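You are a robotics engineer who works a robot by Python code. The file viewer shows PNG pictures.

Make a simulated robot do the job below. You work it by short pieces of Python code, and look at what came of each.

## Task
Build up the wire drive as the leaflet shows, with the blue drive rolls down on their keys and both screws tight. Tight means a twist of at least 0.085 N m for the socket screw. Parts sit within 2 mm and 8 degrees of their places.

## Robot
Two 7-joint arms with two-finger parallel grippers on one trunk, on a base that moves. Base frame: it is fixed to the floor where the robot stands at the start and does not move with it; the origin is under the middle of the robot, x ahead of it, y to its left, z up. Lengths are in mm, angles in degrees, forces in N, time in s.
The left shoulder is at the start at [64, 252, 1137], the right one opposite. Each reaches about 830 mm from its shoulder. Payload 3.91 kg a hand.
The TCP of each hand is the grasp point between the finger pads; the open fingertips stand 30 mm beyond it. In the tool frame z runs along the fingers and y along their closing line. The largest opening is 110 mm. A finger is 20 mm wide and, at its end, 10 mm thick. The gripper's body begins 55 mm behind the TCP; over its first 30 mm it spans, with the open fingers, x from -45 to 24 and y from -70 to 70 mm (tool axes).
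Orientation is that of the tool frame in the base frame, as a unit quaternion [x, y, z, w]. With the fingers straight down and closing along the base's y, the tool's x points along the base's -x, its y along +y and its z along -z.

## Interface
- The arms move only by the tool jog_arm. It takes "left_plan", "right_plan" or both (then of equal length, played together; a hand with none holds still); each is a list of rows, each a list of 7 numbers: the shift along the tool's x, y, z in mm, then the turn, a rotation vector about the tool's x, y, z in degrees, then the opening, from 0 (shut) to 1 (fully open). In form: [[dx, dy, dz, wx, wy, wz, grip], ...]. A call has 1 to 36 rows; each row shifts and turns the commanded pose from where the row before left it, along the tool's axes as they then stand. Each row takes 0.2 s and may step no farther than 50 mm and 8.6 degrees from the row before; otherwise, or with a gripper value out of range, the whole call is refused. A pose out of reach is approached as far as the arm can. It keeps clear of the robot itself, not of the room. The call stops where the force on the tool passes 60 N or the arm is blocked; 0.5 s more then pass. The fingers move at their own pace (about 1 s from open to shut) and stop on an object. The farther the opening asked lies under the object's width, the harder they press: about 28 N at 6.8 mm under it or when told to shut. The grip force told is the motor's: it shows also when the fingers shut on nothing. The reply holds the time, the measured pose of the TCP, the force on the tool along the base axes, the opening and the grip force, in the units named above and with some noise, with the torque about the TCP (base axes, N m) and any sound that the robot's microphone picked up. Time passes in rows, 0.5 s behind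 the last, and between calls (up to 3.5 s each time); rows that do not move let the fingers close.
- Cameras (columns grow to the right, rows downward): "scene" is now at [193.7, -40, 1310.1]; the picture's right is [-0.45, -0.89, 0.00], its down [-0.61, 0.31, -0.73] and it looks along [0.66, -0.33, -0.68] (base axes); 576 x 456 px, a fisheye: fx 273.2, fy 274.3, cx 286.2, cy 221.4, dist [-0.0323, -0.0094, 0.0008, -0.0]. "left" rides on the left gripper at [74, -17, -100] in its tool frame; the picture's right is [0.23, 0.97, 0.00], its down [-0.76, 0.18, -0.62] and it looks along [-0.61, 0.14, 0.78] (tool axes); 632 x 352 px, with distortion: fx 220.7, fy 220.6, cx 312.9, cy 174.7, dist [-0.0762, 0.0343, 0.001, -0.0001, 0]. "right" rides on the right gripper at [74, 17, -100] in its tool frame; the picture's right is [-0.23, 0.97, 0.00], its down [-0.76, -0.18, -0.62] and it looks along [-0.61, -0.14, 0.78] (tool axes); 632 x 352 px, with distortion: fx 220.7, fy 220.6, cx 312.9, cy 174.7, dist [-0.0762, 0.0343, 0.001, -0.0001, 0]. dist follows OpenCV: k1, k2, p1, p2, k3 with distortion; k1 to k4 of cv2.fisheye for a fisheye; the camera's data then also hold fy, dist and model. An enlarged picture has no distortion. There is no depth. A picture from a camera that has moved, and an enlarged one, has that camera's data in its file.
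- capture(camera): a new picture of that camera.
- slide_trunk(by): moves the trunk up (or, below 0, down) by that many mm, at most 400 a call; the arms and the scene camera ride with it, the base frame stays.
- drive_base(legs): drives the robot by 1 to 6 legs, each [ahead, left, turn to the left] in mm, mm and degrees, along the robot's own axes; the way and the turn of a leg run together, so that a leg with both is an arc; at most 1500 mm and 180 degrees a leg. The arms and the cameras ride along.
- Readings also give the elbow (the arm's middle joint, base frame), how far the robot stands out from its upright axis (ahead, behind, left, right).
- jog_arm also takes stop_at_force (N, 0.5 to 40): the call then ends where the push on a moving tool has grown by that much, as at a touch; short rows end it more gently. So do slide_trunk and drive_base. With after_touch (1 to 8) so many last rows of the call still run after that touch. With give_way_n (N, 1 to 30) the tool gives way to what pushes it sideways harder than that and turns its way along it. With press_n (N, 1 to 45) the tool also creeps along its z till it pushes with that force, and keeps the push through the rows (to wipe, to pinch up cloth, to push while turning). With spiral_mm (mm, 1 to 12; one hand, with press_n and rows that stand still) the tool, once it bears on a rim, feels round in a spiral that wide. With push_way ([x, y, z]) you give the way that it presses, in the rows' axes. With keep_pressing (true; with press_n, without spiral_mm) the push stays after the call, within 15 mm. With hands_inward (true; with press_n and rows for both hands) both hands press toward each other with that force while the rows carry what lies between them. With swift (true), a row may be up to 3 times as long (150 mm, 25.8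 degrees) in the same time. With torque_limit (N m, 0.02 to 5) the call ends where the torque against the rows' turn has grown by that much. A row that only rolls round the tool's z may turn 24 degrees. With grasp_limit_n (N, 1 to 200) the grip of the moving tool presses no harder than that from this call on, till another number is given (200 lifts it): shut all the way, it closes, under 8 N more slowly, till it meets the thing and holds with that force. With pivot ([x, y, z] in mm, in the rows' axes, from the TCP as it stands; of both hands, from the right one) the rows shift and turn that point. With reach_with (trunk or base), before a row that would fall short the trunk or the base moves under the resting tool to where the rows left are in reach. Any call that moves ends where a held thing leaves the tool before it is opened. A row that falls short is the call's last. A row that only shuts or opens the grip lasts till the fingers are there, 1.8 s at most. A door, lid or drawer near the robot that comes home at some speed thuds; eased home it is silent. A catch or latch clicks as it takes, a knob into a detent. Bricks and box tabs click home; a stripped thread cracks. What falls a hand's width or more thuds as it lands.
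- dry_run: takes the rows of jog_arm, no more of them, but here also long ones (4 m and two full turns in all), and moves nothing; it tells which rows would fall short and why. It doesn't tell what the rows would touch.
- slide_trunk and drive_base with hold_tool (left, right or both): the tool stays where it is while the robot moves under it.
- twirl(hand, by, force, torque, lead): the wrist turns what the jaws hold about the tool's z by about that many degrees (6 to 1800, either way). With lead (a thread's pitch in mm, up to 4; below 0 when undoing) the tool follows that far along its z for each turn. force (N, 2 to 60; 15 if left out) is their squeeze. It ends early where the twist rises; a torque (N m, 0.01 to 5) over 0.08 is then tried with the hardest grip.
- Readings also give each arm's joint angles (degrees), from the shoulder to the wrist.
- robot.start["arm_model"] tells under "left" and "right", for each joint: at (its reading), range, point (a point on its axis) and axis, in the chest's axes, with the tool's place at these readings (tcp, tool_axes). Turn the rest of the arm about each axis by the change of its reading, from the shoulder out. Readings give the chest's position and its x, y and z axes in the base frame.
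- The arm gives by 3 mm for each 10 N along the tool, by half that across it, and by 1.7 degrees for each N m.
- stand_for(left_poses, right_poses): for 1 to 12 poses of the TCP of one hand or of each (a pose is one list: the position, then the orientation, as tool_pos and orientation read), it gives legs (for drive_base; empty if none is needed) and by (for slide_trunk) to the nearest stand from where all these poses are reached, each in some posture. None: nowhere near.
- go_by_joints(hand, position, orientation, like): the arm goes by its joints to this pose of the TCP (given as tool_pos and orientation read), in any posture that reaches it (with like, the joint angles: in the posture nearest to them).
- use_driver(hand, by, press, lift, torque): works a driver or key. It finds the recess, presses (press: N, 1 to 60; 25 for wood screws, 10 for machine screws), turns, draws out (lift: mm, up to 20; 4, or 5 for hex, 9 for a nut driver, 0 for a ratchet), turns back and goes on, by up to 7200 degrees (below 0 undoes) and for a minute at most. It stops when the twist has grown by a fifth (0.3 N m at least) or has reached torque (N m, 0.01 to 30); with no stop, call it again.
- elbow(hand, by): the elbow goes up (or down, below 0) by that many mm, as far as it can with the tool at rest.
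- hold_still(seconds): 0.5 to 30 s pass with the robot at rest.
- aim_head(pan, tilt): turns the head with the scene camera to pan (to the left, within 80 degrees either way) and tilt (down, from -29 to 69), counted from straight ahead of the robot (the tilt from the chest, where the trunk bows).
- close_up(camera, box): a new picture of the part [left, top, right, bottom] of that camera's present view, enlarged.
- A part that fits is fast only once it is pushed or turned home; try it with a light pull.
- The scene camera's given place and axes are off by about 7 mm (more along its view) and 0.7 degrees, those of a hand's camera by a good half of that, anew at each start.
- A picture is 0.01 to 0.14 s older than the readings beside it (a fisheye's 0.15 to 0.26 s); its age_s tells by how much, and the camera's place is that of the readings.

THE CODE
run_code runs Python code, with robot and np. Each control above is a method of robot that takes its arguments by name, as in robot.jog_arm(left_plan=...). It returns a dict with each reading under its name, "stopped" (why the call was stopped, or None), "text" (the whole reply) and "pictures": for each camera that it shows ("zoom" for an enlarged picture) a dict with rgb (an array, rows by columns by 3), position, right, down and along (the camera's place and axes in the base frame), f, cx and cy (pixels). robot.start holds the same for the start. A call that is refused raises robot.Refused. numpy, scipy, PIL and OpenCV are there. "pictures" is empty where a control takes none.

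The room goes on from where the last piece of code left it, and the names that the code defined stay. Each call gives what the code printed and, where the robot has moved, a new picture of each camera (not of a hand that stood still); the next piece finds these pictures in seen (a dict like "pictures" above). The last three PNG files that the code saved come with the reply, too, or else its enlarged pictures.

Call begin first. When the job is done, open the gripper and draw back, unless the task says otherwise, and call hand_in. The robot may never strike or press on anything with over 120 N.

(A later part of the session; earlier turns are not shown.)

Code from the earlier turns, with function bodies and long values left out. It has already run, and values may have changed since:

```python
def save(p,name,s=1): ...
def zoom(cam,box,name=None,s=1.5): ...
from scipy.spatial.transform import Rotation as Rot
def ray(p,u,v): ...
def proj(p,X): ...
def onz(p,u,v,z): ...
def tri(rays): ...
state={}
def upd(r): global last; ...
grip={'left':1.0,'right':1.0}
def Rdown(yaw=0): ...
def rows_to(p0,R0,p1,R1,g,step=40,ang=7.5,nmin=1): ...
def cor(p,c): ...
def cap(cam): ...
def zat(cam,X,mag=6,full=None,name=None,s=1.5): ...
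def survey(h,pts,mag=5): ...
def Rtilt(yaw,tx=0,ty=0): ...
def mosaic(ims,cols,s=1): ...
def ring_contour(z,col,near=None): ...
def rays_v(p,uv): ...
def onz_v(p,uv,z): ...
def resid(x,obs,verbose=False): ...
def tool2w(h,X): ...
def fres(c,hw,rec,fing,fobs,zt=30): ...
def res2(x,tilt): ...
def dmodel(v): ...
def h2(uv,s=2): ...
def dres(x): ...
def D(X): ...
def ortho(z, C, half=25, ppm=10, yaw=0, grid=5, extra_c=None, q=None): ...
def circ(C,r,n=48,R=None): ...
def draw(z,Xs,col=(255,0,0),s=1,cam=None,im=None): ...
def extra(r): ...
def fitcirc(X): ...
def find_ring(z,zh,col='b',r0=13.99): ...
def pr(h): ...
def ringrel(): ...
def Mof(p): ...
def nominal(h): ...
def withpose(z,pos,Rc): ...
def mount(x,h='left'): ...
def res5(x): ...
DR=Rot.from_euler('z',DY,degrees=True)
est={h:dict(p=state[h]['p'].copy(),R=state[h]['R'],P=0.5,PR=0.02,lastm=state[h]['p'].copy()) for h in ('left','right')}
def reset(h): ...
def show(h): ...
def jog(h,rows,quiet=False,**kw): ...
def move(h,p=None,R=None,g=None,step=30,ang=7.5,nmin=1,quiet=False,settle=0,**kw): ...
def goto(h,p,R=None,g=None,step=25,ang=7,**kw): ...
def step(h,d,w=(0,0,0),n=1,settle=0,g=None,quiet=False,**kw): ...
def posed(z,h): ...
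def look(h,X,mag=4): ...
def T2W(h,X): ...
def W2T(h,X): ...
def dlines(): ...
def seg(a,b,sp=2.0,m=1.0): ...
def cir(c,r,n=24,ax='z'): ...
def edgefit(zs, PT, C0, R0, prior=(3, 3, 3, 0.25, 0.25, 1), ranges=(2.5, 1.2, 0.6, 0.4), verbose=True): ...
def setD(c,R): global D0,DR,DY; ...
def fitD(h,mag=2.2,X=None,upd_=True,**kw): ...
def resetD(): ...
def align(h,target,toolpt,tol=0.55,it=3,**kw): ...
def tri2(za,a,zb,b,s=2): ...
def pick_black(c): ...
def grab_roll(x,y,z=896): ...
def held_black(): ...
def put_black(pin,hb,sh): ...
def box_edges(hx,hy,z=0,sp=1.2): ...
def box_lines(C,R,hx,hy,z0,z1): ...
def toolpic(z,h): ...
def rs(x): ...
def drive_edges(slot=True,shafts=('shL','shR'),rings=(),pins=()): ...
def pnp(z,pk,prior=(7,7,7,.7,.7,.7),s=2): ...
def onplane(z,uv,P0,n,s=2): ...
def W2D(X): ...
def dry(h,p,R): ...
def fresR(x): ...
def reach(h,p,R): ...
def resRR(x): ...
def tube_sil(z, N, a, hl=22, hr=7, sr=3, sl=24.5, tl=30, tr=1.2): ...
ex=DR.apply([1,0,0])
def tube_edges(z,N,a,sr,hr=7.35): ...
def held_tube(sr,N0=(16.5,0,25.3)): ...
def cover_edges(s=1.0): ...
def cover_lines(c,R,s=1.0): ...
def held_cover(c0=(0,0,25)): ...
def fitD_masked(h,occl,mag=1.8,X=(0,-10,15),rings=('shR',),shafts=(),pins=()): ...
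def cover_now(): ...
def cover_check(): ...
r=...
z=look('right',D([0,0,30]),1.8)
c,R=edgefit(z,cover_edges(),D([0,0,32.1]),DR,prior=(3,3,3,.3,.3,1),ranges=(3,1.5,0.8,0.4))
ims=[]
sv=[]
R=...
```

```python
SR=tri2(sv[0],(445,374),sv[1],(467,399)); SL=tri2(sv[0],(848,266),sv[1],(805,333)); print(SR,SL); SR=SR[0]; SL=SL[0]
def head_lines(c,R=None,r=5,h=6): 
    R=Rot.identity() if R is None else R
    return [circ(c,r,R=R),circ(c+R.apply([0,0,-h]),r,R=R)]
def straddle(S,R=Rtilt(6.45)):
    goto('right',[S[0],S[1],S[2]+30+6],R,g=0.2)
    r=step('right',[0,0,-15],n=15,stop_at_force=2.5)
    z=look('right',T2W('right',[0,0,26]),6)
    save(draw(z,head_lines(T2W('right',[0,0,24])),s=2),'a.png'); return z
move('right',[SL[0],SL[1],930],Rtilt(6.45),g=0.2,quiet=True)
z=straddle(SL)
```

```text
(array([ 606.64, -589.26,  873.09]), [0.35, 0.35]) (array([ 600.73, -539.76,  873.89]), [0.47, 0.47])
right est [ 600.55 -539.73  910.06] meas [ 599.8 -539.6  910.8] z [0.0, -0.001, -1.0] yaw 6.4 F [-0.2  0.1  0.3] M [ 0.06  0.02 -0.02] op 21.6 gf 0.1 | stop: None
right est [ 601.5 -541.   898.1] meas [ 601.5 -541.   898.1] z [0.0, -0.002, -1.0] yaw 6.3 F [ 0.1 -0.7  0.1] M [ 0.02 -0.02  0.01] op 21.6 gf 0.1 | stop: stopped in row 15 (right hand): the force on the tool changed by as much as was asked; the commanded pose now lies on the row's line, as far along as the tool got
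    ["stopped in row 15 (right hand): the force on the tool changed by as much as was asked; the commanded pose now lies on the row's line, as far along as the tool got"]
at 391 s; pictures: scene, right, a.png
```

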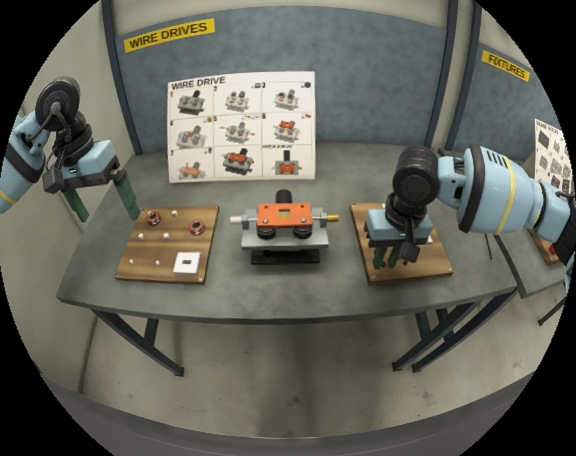

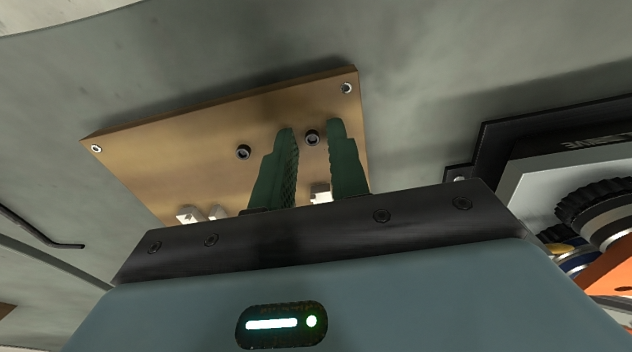

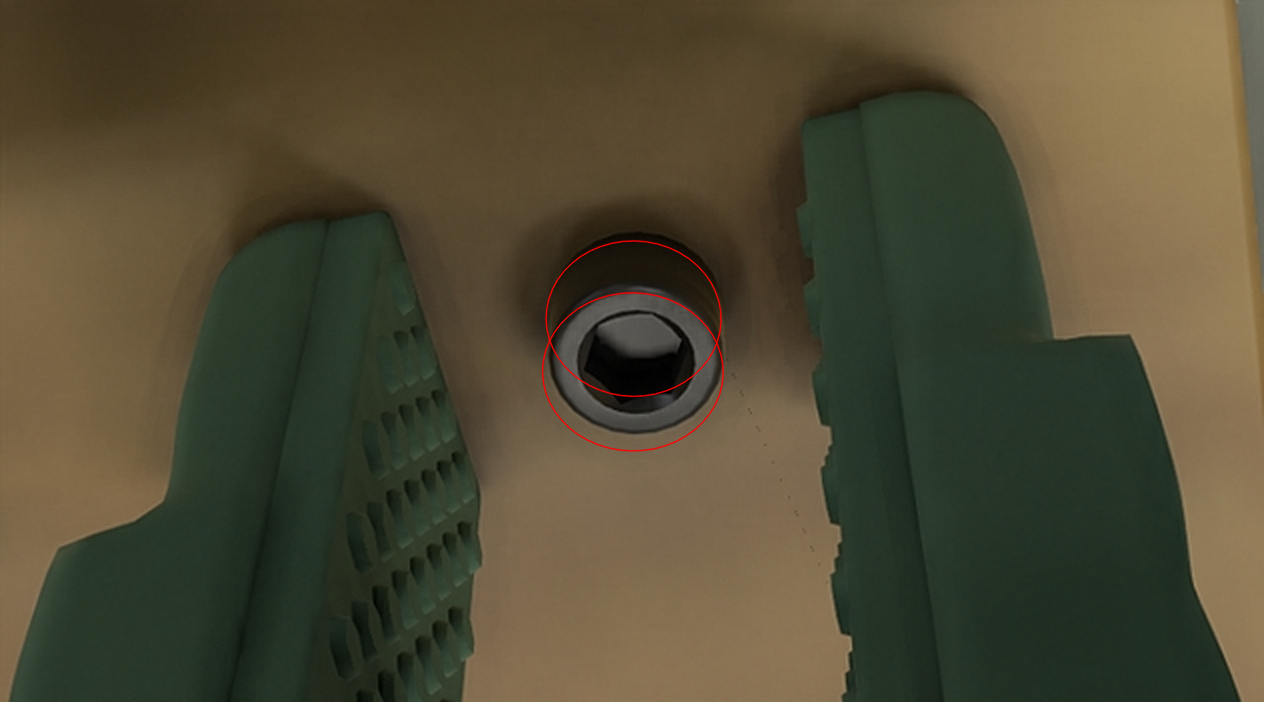

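```python
def tstep(h,d,**kw): return step(h,est[h]['R'].apply(d),**kw)
def head_fit(z,zt=24.7,c0=(0,0)):
    E=[cir([0,0,0],4.6,32)]; PT=(np.vstack([e[0] for e in E]),np.vstack([e[1] for e in E]))
    c,_=edgefit(z,PT,T2W('right',[c0[0],c0[1],zt]),Rot.identity(),prior=(2,2,0.02,.01,.01,.01),ranges=(1.0,0.5),verbose=False)
    return c
tstep('right',[0.7,0.2,-0.8],settle=1)
jog('right',[[0,0,0,0,0,0,0.0]]*3)
r=step('right',[0,0,22],n=14,stop_at_force=5,settle=2)
z=look('right',T2W('right',[0,0,28]),6); c=head_fit(z); print(W2T('right',c))
save(draw(z,head_lines(c,r=4.8),s=2),'a.png')
save(look('scene',T2W('right',[0,0,32]),14),'b.png',1.5)
```

```text
right est [ 599.98 -540.79  898.4 ] meas [ 599.2 -540.7  897.9] z [0.0, -0.002, -1.0] yaw 6.4 F [-0.9  0.9 -1.2] M [0.   0.   0.02] op 21.6 gf 0.1 | stop: None
right est [ 600.36 -540.62  898.7 ] meas [ 601.1 -540.3  899.3] z [0.0, -0.002, -1.0] yaw 6.4 F [-0.14  0.22  0.48] M [0.02 0.01 0.  ] op 8.8 gf 28.2 | stop: None
right est [ 600.21 -540.48  920.86] meas [ 599.8 -540.1  921.3] z [0.0, -0.002, -1.0] yaw 6.4 F [-0.01  0.09 -0.35] M [ 0.04  0.01 -0.03] op 8.8 gf 28.4 | stop: None
[-0.41 -0.13 24.7 ]
at 396 s; pictures: scene, right, a.png, b.png
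```

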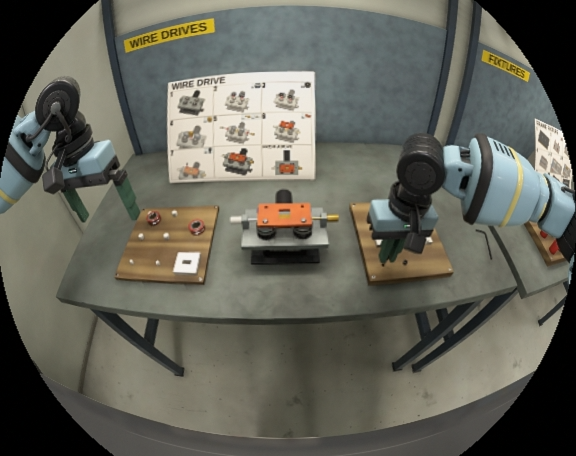

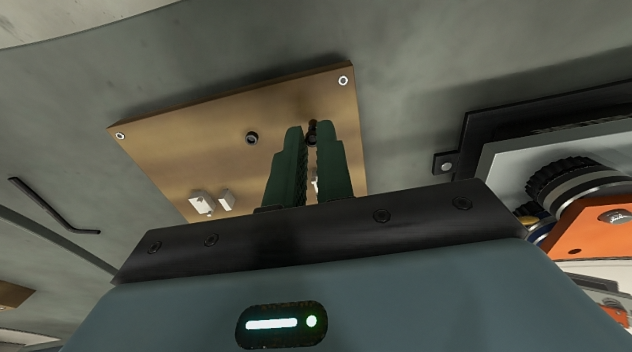

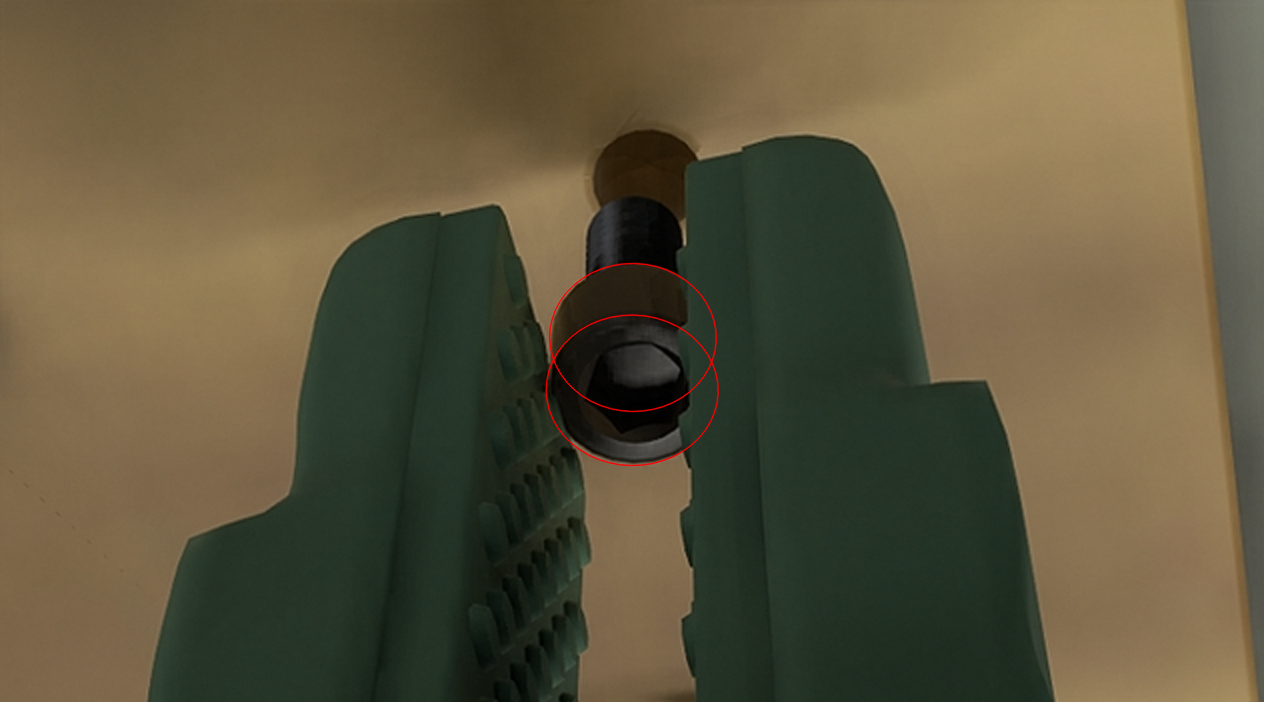

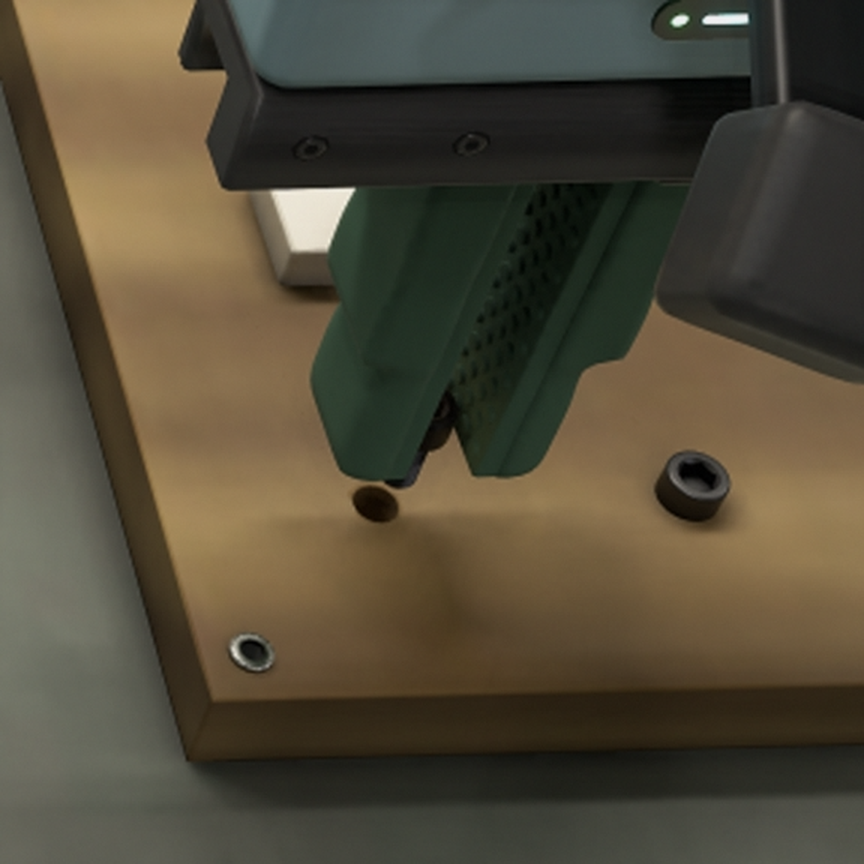

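```python
zt=toolpic(z,'right')
for L in (10,12,14): print(L,(proj(zt,circ([-0.4,-0.1,30.7+L],2.8))[:,1].min()+0.5)*2)
CV=dict(c=np.array([654.0,-338.5,942.5]),R=DR)
def fitC(h='right',ranges=(2.5,1.2,0.6,0.4),mag=2.0):
    z=look(h,CV['c']+[8,0,0],mag)
    c,R=edgefit(z,cover_edges(),CV['c'],CV['R'],prior=(3,3,3,.5,.5,1),ranges=ranges); CV['c']=c; CV['R']=R
    return z
def hole(sy): return CV['c']+CV['R'].apply([18.7,35*sy,0])
stip=np.array([-0.4,-0.1,43.0])
move('right',[600,-540,1020],quiet=True)
Rs=Rtilt(6.45); P=hole(1)+[0,0,12]-Rs.apply(stip)
assert reach('right',[P[0],P[1],1020],Rs); move('right',[P[0],P[1],1020],Rs,quiet=True)
goto('right',P,Rs); print(state['right']['q'])
z=fitC(); print(W2T('right',hole(1))); save(draw(z,cover_lines(CV['c'],CV['R']),s=2),'a.png')
```

```text
10 215.2687277173094
12 200.24421682085801
14 185.51383146492594
right est [ 668.24 -301.57  997.5 ] meas [ 668.9 -301.   997.5] z [-0.0, -0.0, -1.0] yaw 6.5 F [ 0.   0.4 -0.1] M [ 0.    0.   -0.01] op 8.8 gf 27.8 | stop: None
[125.4, -5.0, -94.5, 50.1, 99.8, -91.0, 53.7]
fit [-1.   -0.45 -0.63 -0.14 -1.33 -0.01] n 228 med 0.021
[ 0.64 -0.44 55.39]
at 401 s; pictures: scene, right, a.png
```

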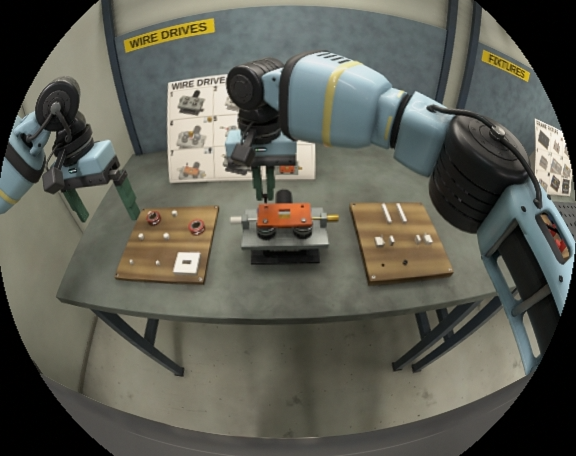

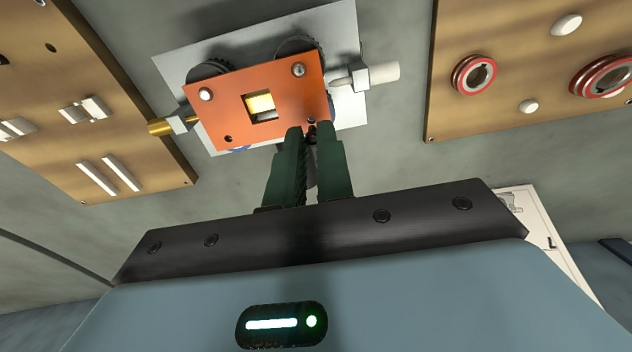

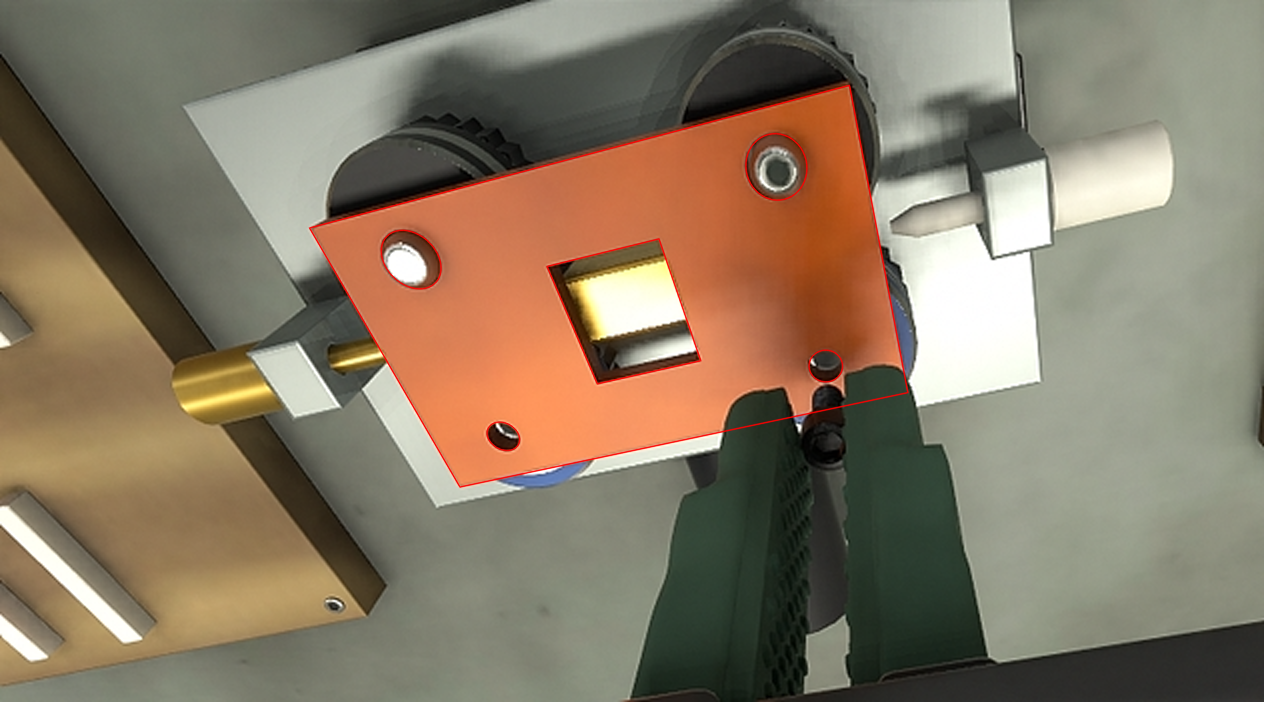

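```python
def alignC(sy,toolpt,tol=0.35,it=5):
    for i in range(it+1):
        z=fitC(); e=hole(sy)-T2W('right',toolpt); print('  err',e)
        if (np.linalg.norm(e[:2])<tol and abs(e[2])<1.2) or i==it: break
        step('right',e*(1 if np.linalg.norm(e)>3 else 0.6),n=max(1,int(np.linalg.norm(e)/5)+1),settle=1,quiet=True)
stip=np.array([-0.4,-0.1,43.5])
alignC(1,stip+[0,0,2.5])
z=look('right',hole(1),6); save(draw(z,[circ(hole(1),3.35),circ(T2W('right',stip-[0,0,0.6]),3.0)],s=2),'a.png')
save(look('scene',hole(1),14),'b.png',1.5)
```

```text
fit [ 0.03  0.01  0.02  0.02 -0.03  0.01] n 228 med 0.019
  err [-0.98 -0.44 -9.35]
fit [ 0.22 -0.1  -1.23  0.08  0.03  0.14] n 222 med 0.039
  err [ 0.15 -0.4  -1.07]
fit [-0.78  0.82  1.41 -0.01 -0.06 -0.28] n 218 med 0.042
  err [-0.76  0.44  1.22]
fit [ 0.73 -0.47  0.69  0.11  0.01  0.04] n 214 med 0.036
  err [ 0.32 -0.04  1.19]
at 402 s; pictures: scene, right, a.png, b.png
```

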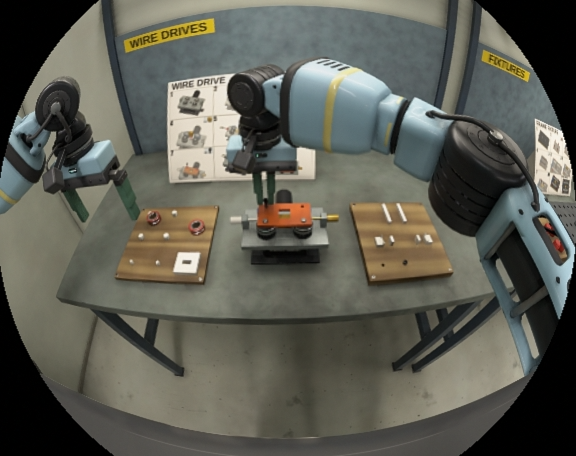

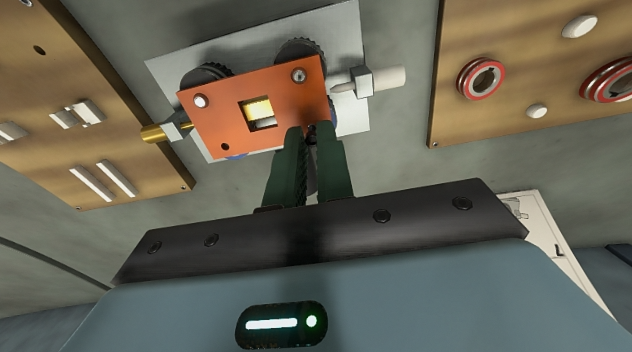

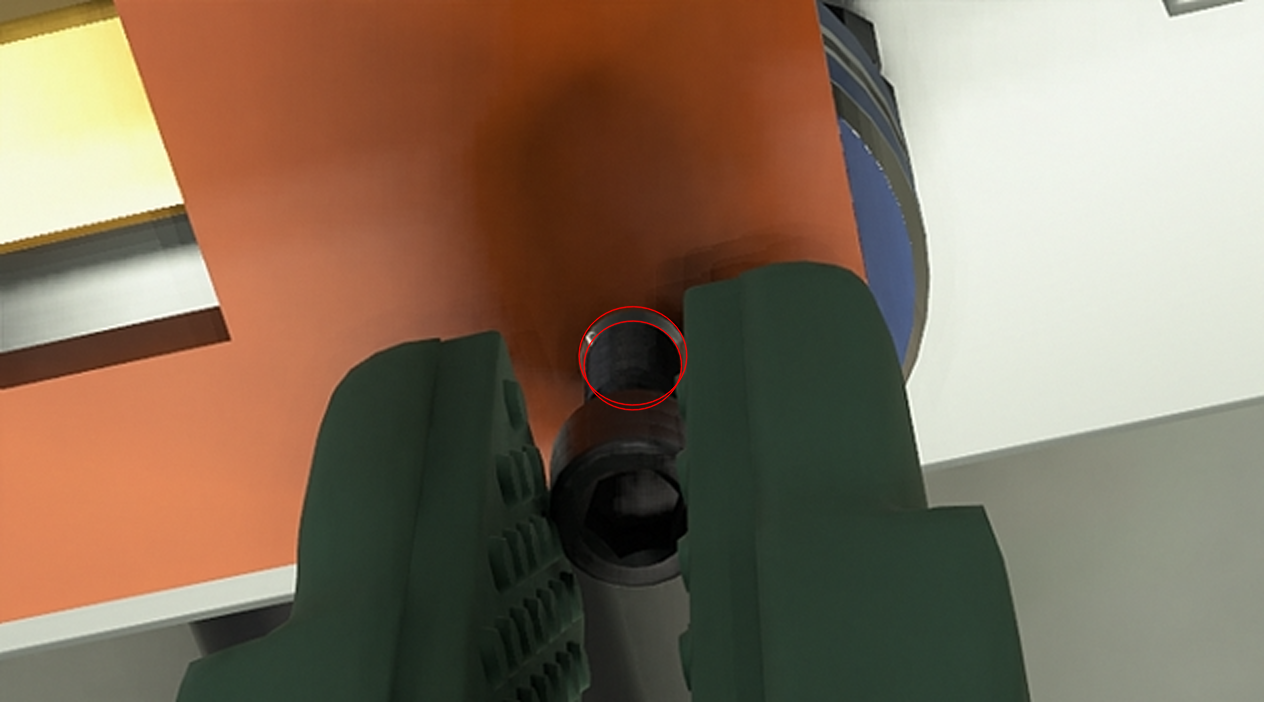

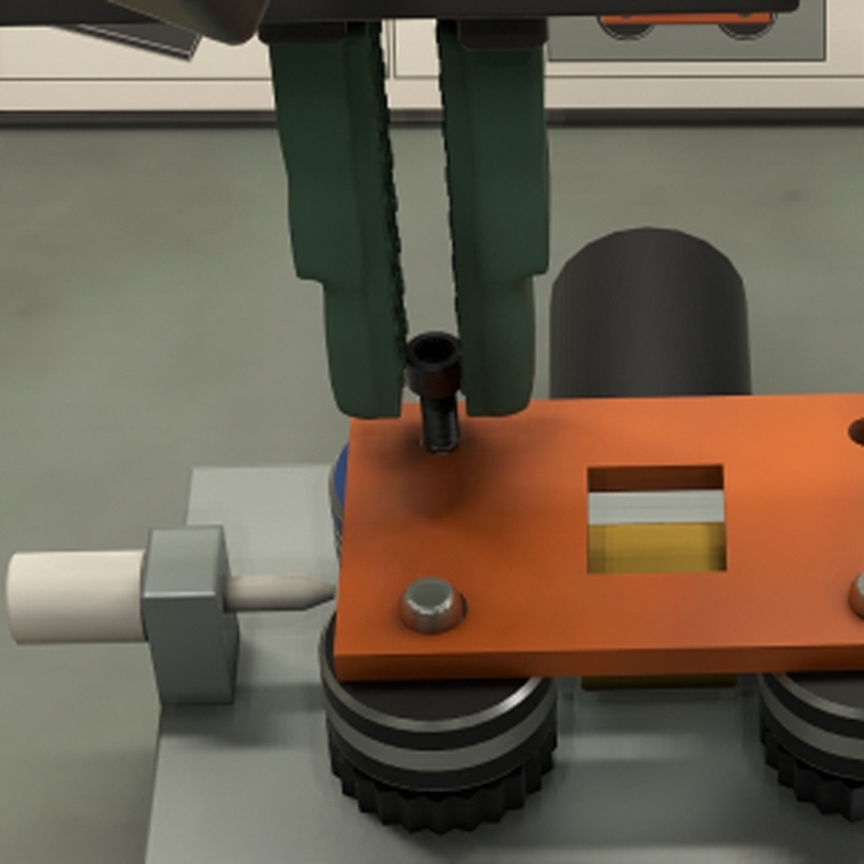

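```python
r=step('right',[0,0,-10],n=14,stop_at_force=3,settle=2)
z=fitC(); print('hole in tool',W2T('right',hole(1)))
save(look('right',hole(1),6),'a.png',1.5)
save(look('scene',hole(1),14),'b.png',1.5)
```

```text
right est [ 667.02 -301.9   977.87] meas [ 666.5 -301.7  977.5] z [0.0, 0.005, -1.0] yaw 6.6 F [-1.55 -0.38 -0.74] M [-0.01  0.08  0.01] op 8.8 gf 28.7 | stop: None
fit [ 0.14 -0.38 -0.55  0.02 -0.1   0.01] n 209 med 0.047
hole in tool [-0.94 -0.61 35.24]
at 406 s; pictures: scene, right, a.png, b.png
```

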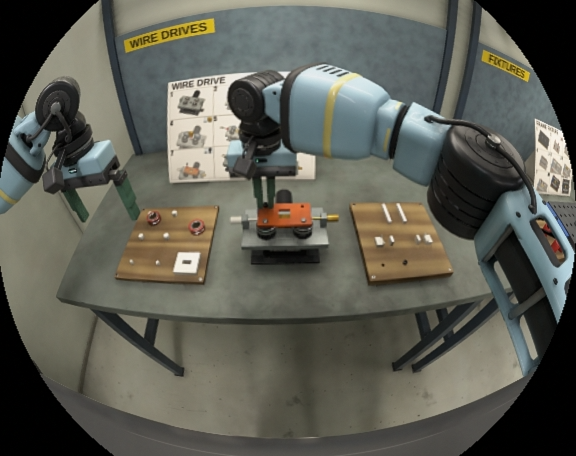

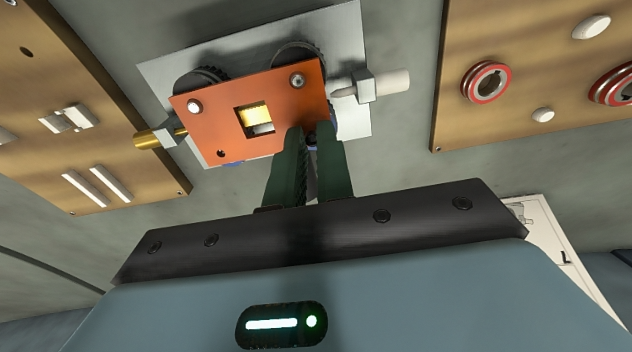

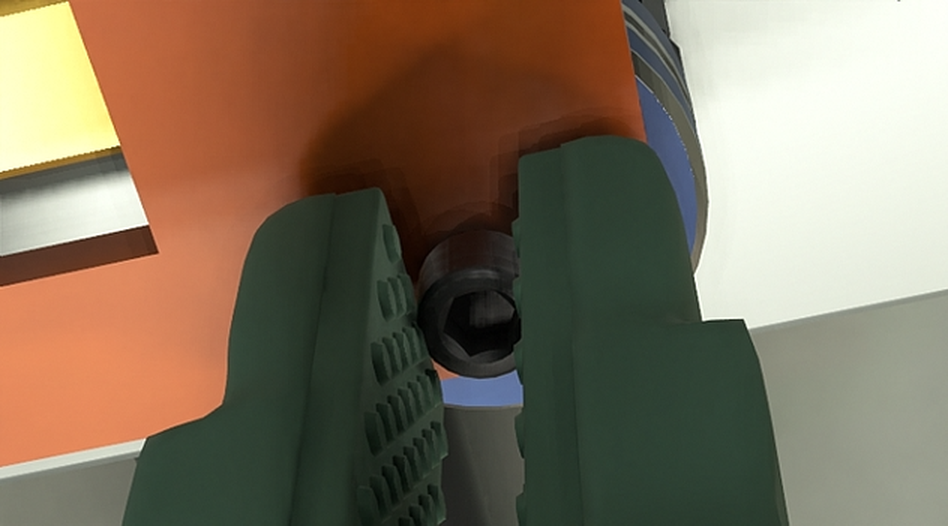

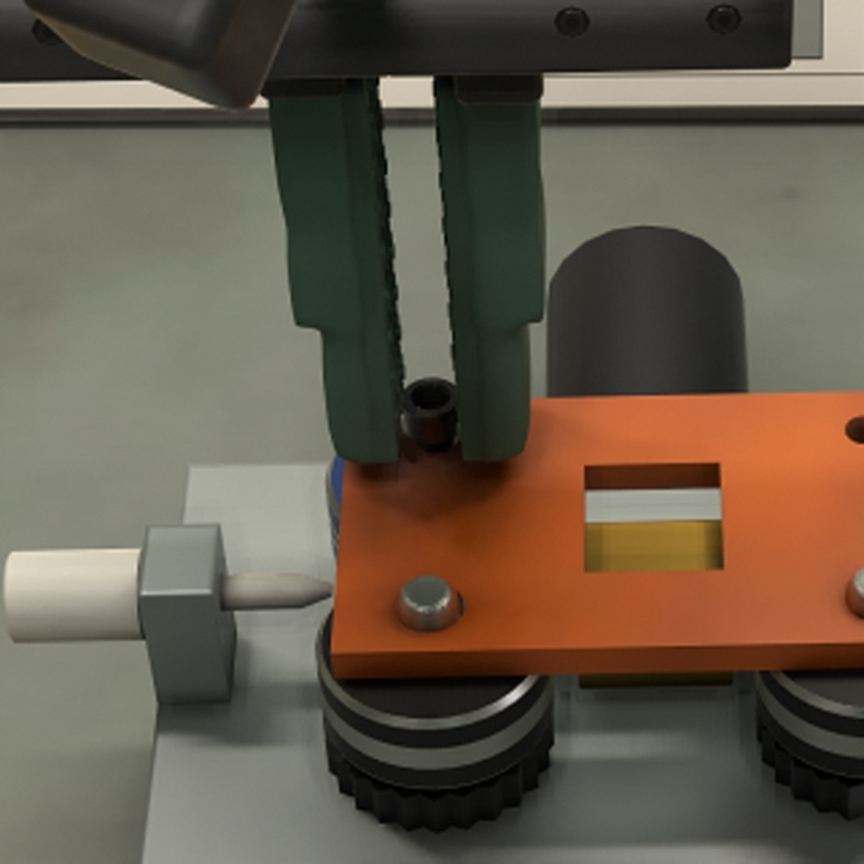

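```python
r=step('right',[-0.4,0,-3.5],n=7,stop_at_force=3,settle=2)
z=fitC(); print('hole in tool',W2T('right',hole(1)))
z=look('right',T2W('right',[0,0,28]),6); c=head_fit(z); print(W2T('right',c))
save(draw(z,head_lines(c,r=4.8),s=1.5),'a.png')
print([l for l in last['text'].split('\n') if 'allow' in l])
```

```text
right est [ 666.5 -301.7  977.5] meas [ 666.5 -301.7  977.5] z [0.002, 0.008, -1.0] yaw 6.7 F [-0.7  0.6  0.9] M [ 0.05  0.   -0.01] op 8.8 gf 28.4 | stop: stopped in row 4 (right hand): the force on the tool changed by as much as was asked; the commanded pose now lies on the row's line, as far along as the tool got
    ["stopped in row 4 (right hand): the force on the tool changed by as much as was asked; the commanded pose now lies on the row's line, as far along as the tool got"]
fit [-0.45  0.28 -0.48  0.14  0.03  0.07] n 211 med 0.044
hole in tool [-0.94 -0.63 35.26]
[-0.15 -0.19 24.7 ]
["right joints allow a turn about the tool's z of: [120.0, -220.0]"]
at 407 s; pictures: scene, a.png
```

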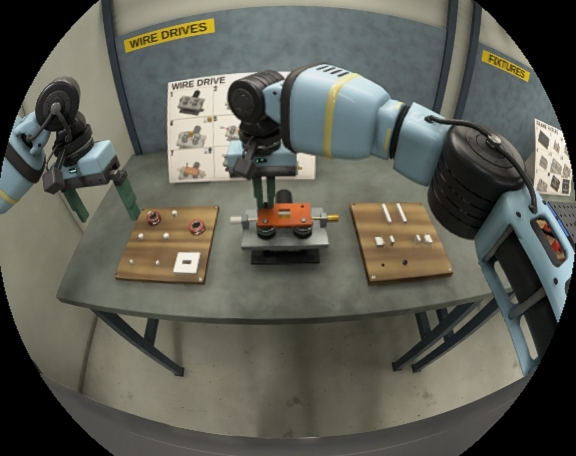

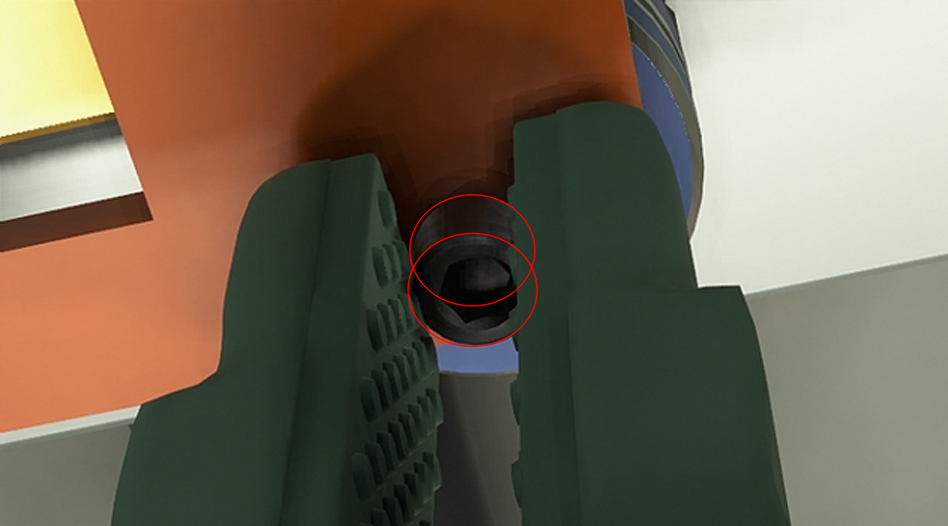

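```python
def twirl(**kw):
    r=upd(robot.twirl(hand='right',**kw)); reset('right'); grip['right']=state['right']['op']/110; show('right'); print(extra(r)); return r
r=twirl(by=360,force=15,lead=1.0)
z=fitC(); print('hole in tool',W2T('right',hole(1)))
def head_view(sy,hs=(10.5,6),name='a.png'):
    z=look('right',hole(sy)+[0,0,5],6); save(draw(z,[circ(hole(sy)+[0,0,h],4.8) for h in hs],s=2),name); return z
head_view(1)
save(look('scene',hole(1),14),'b.png',1.5)
```

```text
right est [ 668.2 -301.3  975.9] meas [ 668.2 -301.3  975.9] z [-0.002, 0.002, -1.0] yaw 6.3 F [ 0.12 -0.07 -0.16] M [ 0.    0.01 -0.02] op 17.2 gf 0.1 | stop: None
['fingers rolled: 360.0', 'strokes: 4']
fit [ 0.48  0.48 -0.44  0.04  0.04 -0.24] n 213 med 0.04
hole in tool [-0.04 -0.29 34.09]
at 431 s; pictures: scene, right, a.png, b.png
```

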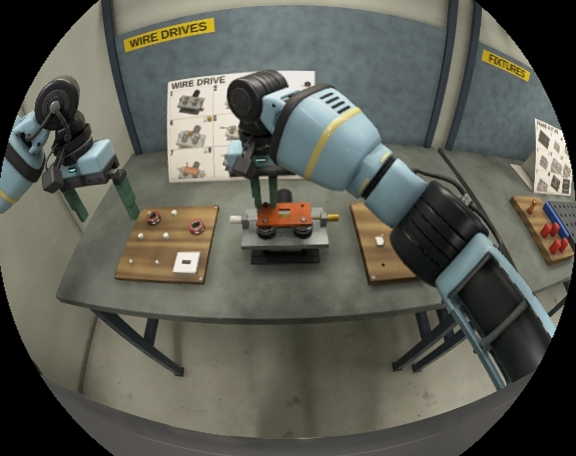

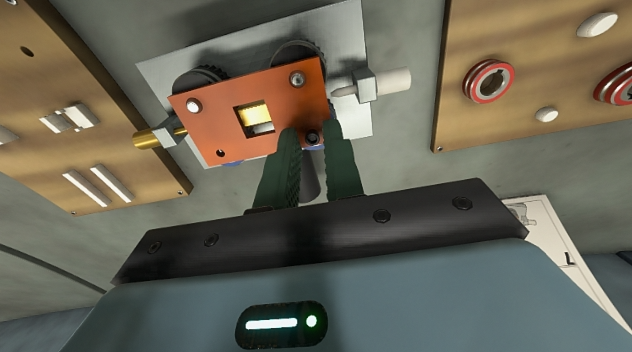

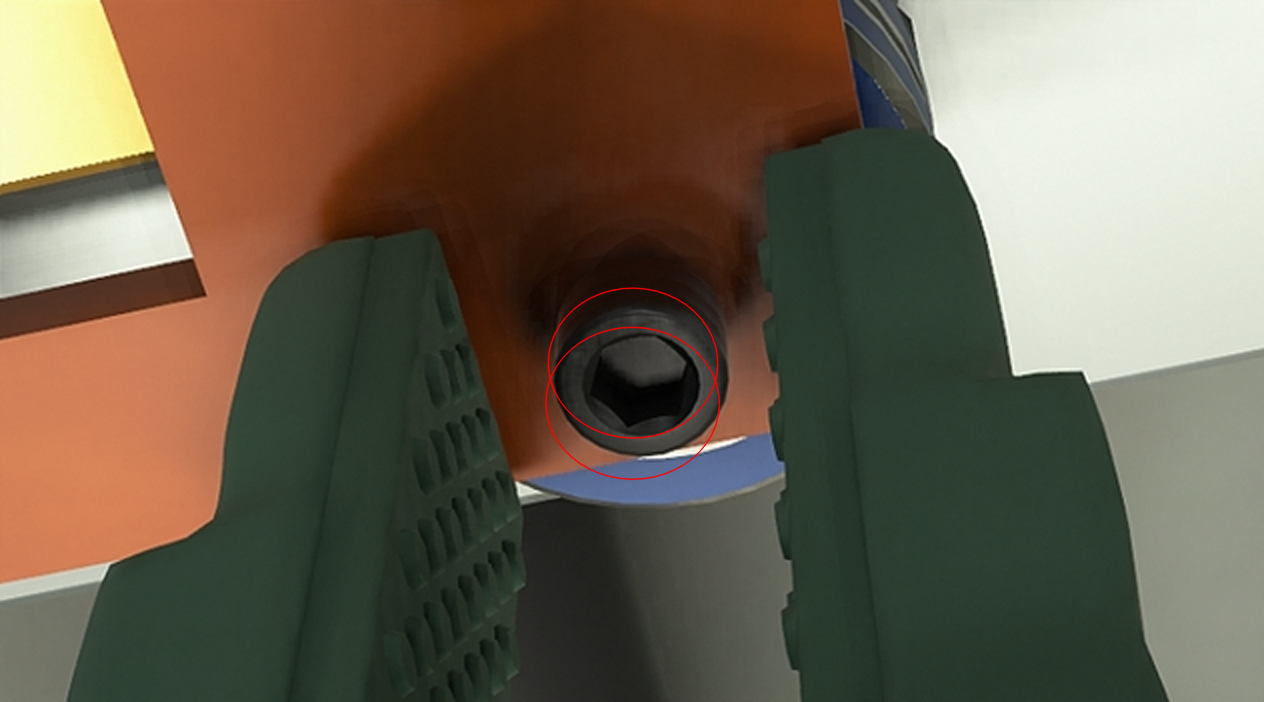

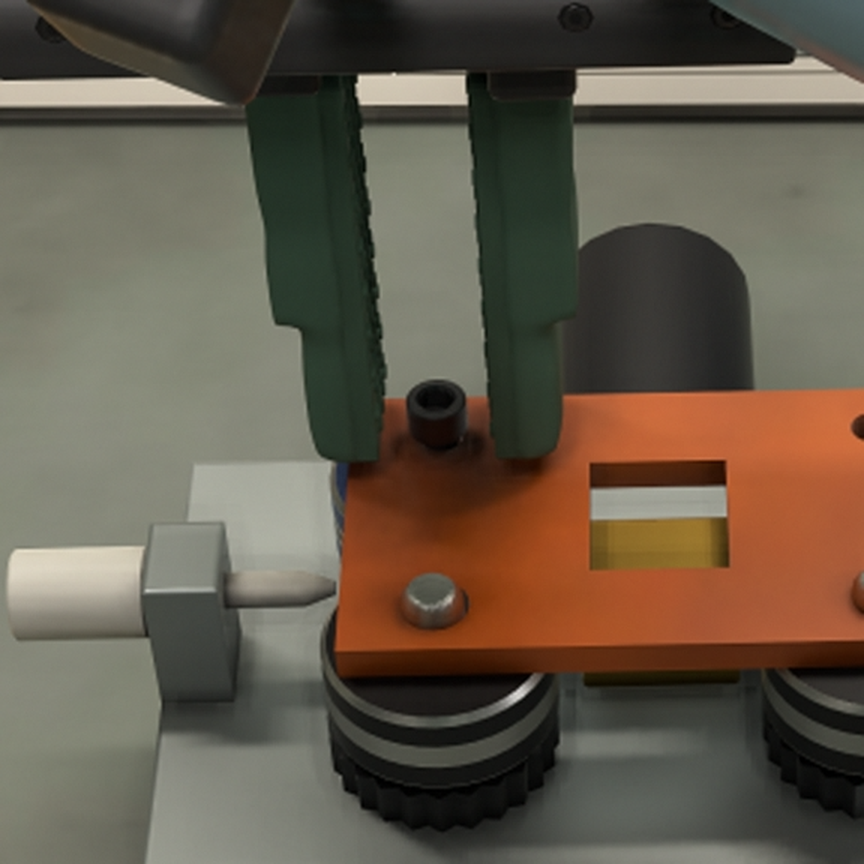

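```python
print(state['right']['q'],state['right']['el'])
r=twirl(by=900,force=15,lead=1.0)
print(state['right']['q'],state['right']['el'])
z=fitC(); print('hole in tool',W2T('right',hole(1)))
head_view(1)
save(look('scene',hole(1),14),'b.png',1.5)
```

```text
[107.0, -8.9, -58.3, 50.6, 60.0, -107.8, 50.8] [485.0, -537.6, 1089.4]
right est [ 667.4 -300.6  976.2] meas [ 667.4 -300.6  976.2] z [-0.0, 0.004, -1.0] yaw 8.7 F [ 0.17 -0.27 -0.23] M [ 0.   -0.01  0.02] op 16.7 gf 0.0 | stop: None
['fingers rolled: 900.0', 'strokes: 7']
[104.4, -10.6, -51.8, 50.9, 52.5, -110.6, 46.7] [484.1, -528.5, 1076.3]
fit [-0.36  0.51  0.71  0.01 -0.11  0.2 ] n 213 med 0.052
hole in tool [-0.24 -0.53 33.65]
at 490 s; pictures: scene, a.png, b.png
```

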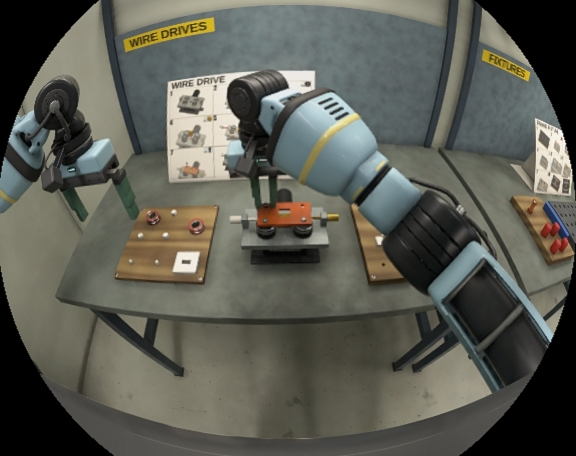

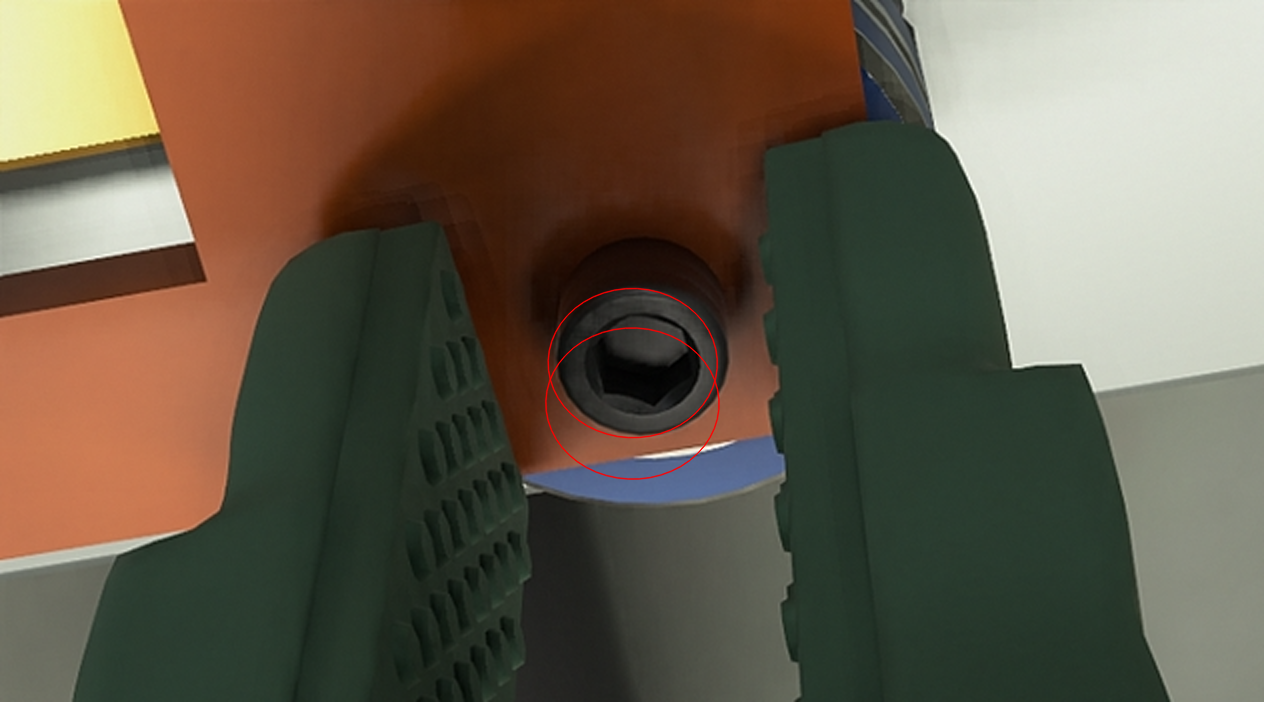

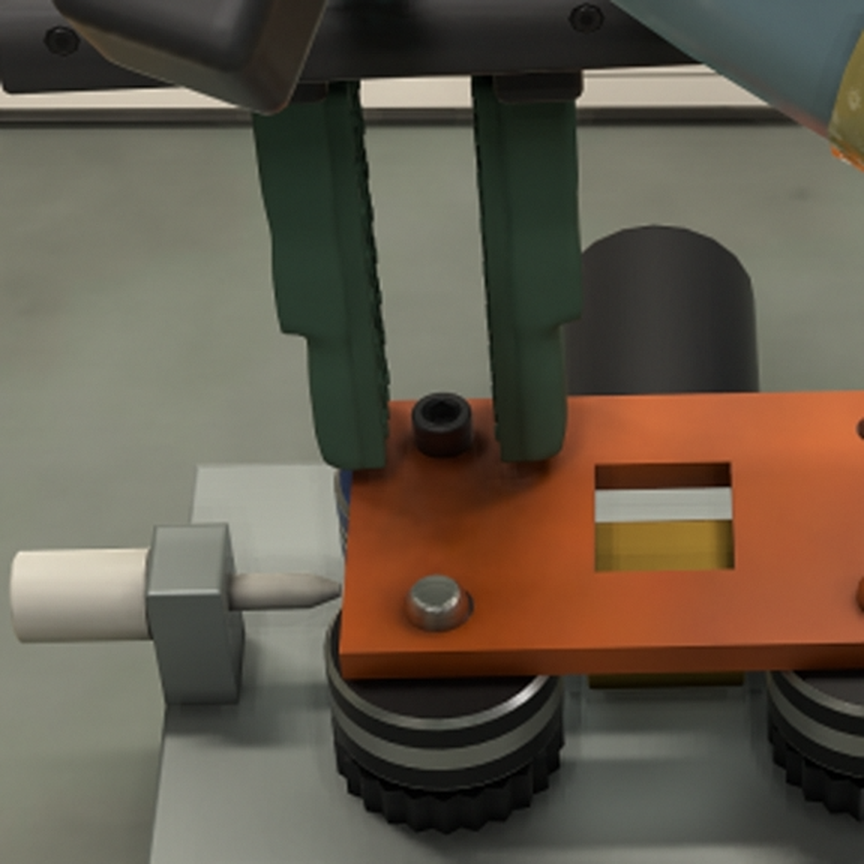

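```python
step('right',[0,0,30],n=4,stop_at_force=5,g=0.2)
r=upd(robot.elbow(hand='right',by=80)); reset('right'); print(state['right']['q'],state['right']['el'])
move('right',[660,-320,1020],Rtilt(6.45),quiet=True)
move('right',[SR[0],SR[1],1000],quiet=True)
move('right',[SR[0],SR[1],930],quiet=True)
z=straddle(SR)
c=head_fit(z,zt=24.0); print(W2T('right',c)); save(draw(z,head_lines(c,r=4.8),s=1.5),'a.png')
```

```text
right est [ 667.35 -300.86 1005.89] meas [ 667.3 -301.1 1005.6] z [-0.0, 0.004, -1.0] yaw 8.7 F [ 0.2 -0.3 -0.5] M [ 0.01  0.   -0.03] op 22.0 gf 0.0 | stop: None
[129.9, -5.2, -97.4, 50.3, 104.5, -90.9, 51.6] [488.8, -556.1, 1184.5]
right est [ 606.74 -589.32  909.39] meas [ 607.  -589.5  910.2] z [-0.0, 0.001, -1.0] yaw 6.5 F [ 0.5  0.3 -0.6] M [ 0.01 -0.03 -0.02] op 22.0 gf 0.1 | stop: None
right est [ 605.  -588.1  898.4] meas [ 605.  -588.1  898.4] z [-0.0, 0.002, -1.0] yaw 6.7 F [ 0.  -0.8 -0.3] M [-0.03  0.02  0.02] op 22.0 gf 0.1 | stop: stopped in row 14 (right hand): the force on the tool changed by as much as was asked; the commanded pose now lies on the row's line, as far along as the tool got
    ["stopped in row 14 (right hand): the force on the tool changed by as much as was asked; the commanded pose now lies on the row's line, as far along as the tool got"]
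[-0.69 -0.15 24.  ]
at 502 s; pictures: scene, right, a.png
```

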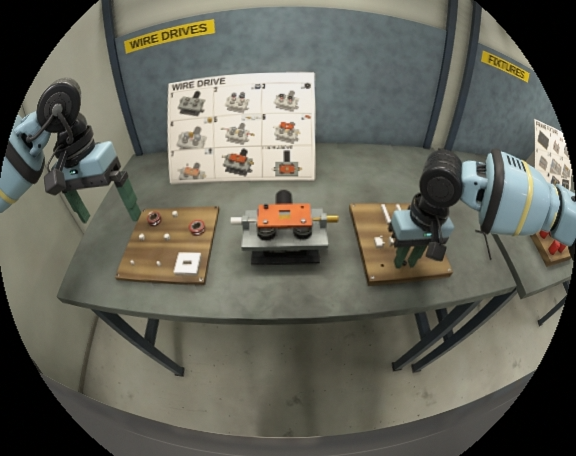

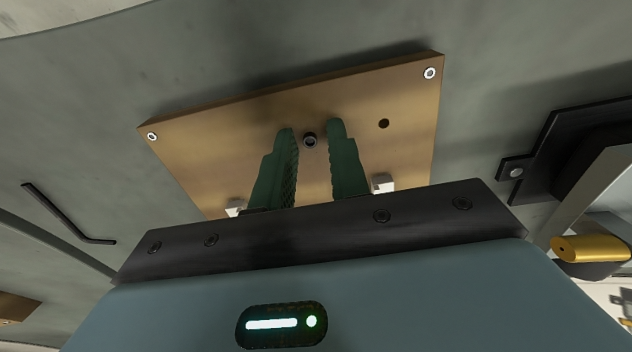

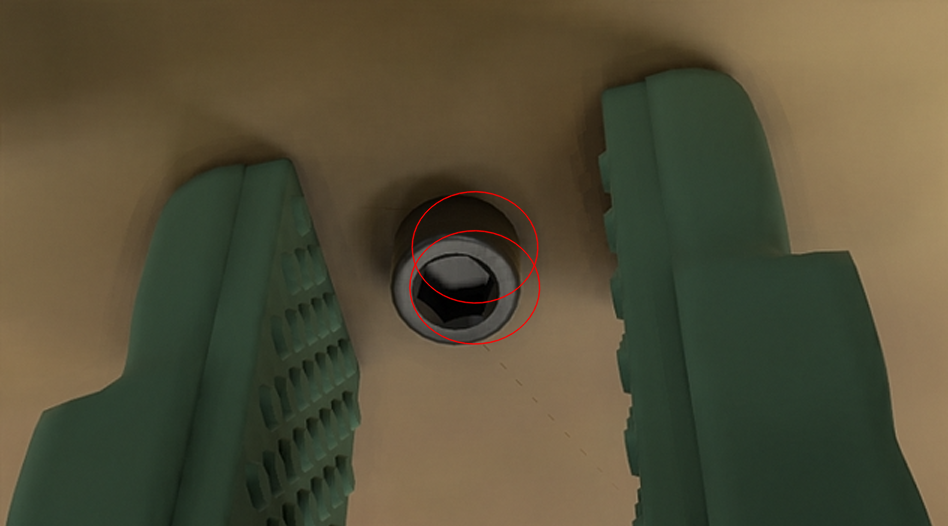

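```python
c=onz(z,*h2((456,290),1.5),T2W('right',[0,0,24])[2]); t=W2T('right',c); print(t)
tstep('right',[t[0]*0.8,t[1]*0.9,-0.8],settle=1)
z=look('right',T2W('right',[0,0,26]),6); save(draw(z,head_lines(T2W('right',[0,0,24.7]),r=4.8),s=1.5),'b.png')
jog('right',[[0,0,0,0,0,0,0.0]]*3)
r=step('right',[0,0,22],n=14,stop_at_force=5,settle=2)
z=look('right',T2W('right',[0,0,28]),6); c=head_fit(z); print(W2T('right',c))
save(draw(z,head_lines(c,r=4.8)+[circ(c+[0,0,-18.2],3.0)],s=2),'a.png')
```

```text
[-0.55 -1.51 24.  ]
right est [ 606.45 -589.55  898.69] meas [ 607.3 -589.7  898.2] z [-0.0, 0.002, -1.0] yaw 6.7 F [ 0.4 -0.5 -0.7] M [-0.02 -0.01  0.01] op 22.0 gf 0.0 | stop: None
right est [ 606.77 -589.67  898.86] meas [ 607.4 -589.9  899.2] z [-0.0, 0.002, -1.0] yaw 6.7 F [ 0.16 -0.09  0.79] M [ 0.   -0.04 -0.02] op 8.8 gf 28.3 | stop: None
right est [ 606.94 -589.76  920.85] meas [ 607.4 -590.   920.8] z [-0.0, 0.002, -1.0] yaw 6.7 F [-0.15 -0.25  0.13] M [ 0.01 -0.04 -0.03] op 8.8 gf 28.7 | stop: None
[ 0.55 -0.13 24.7 ]
at 507 s; pictures: scene, right, b.png, a.png
```

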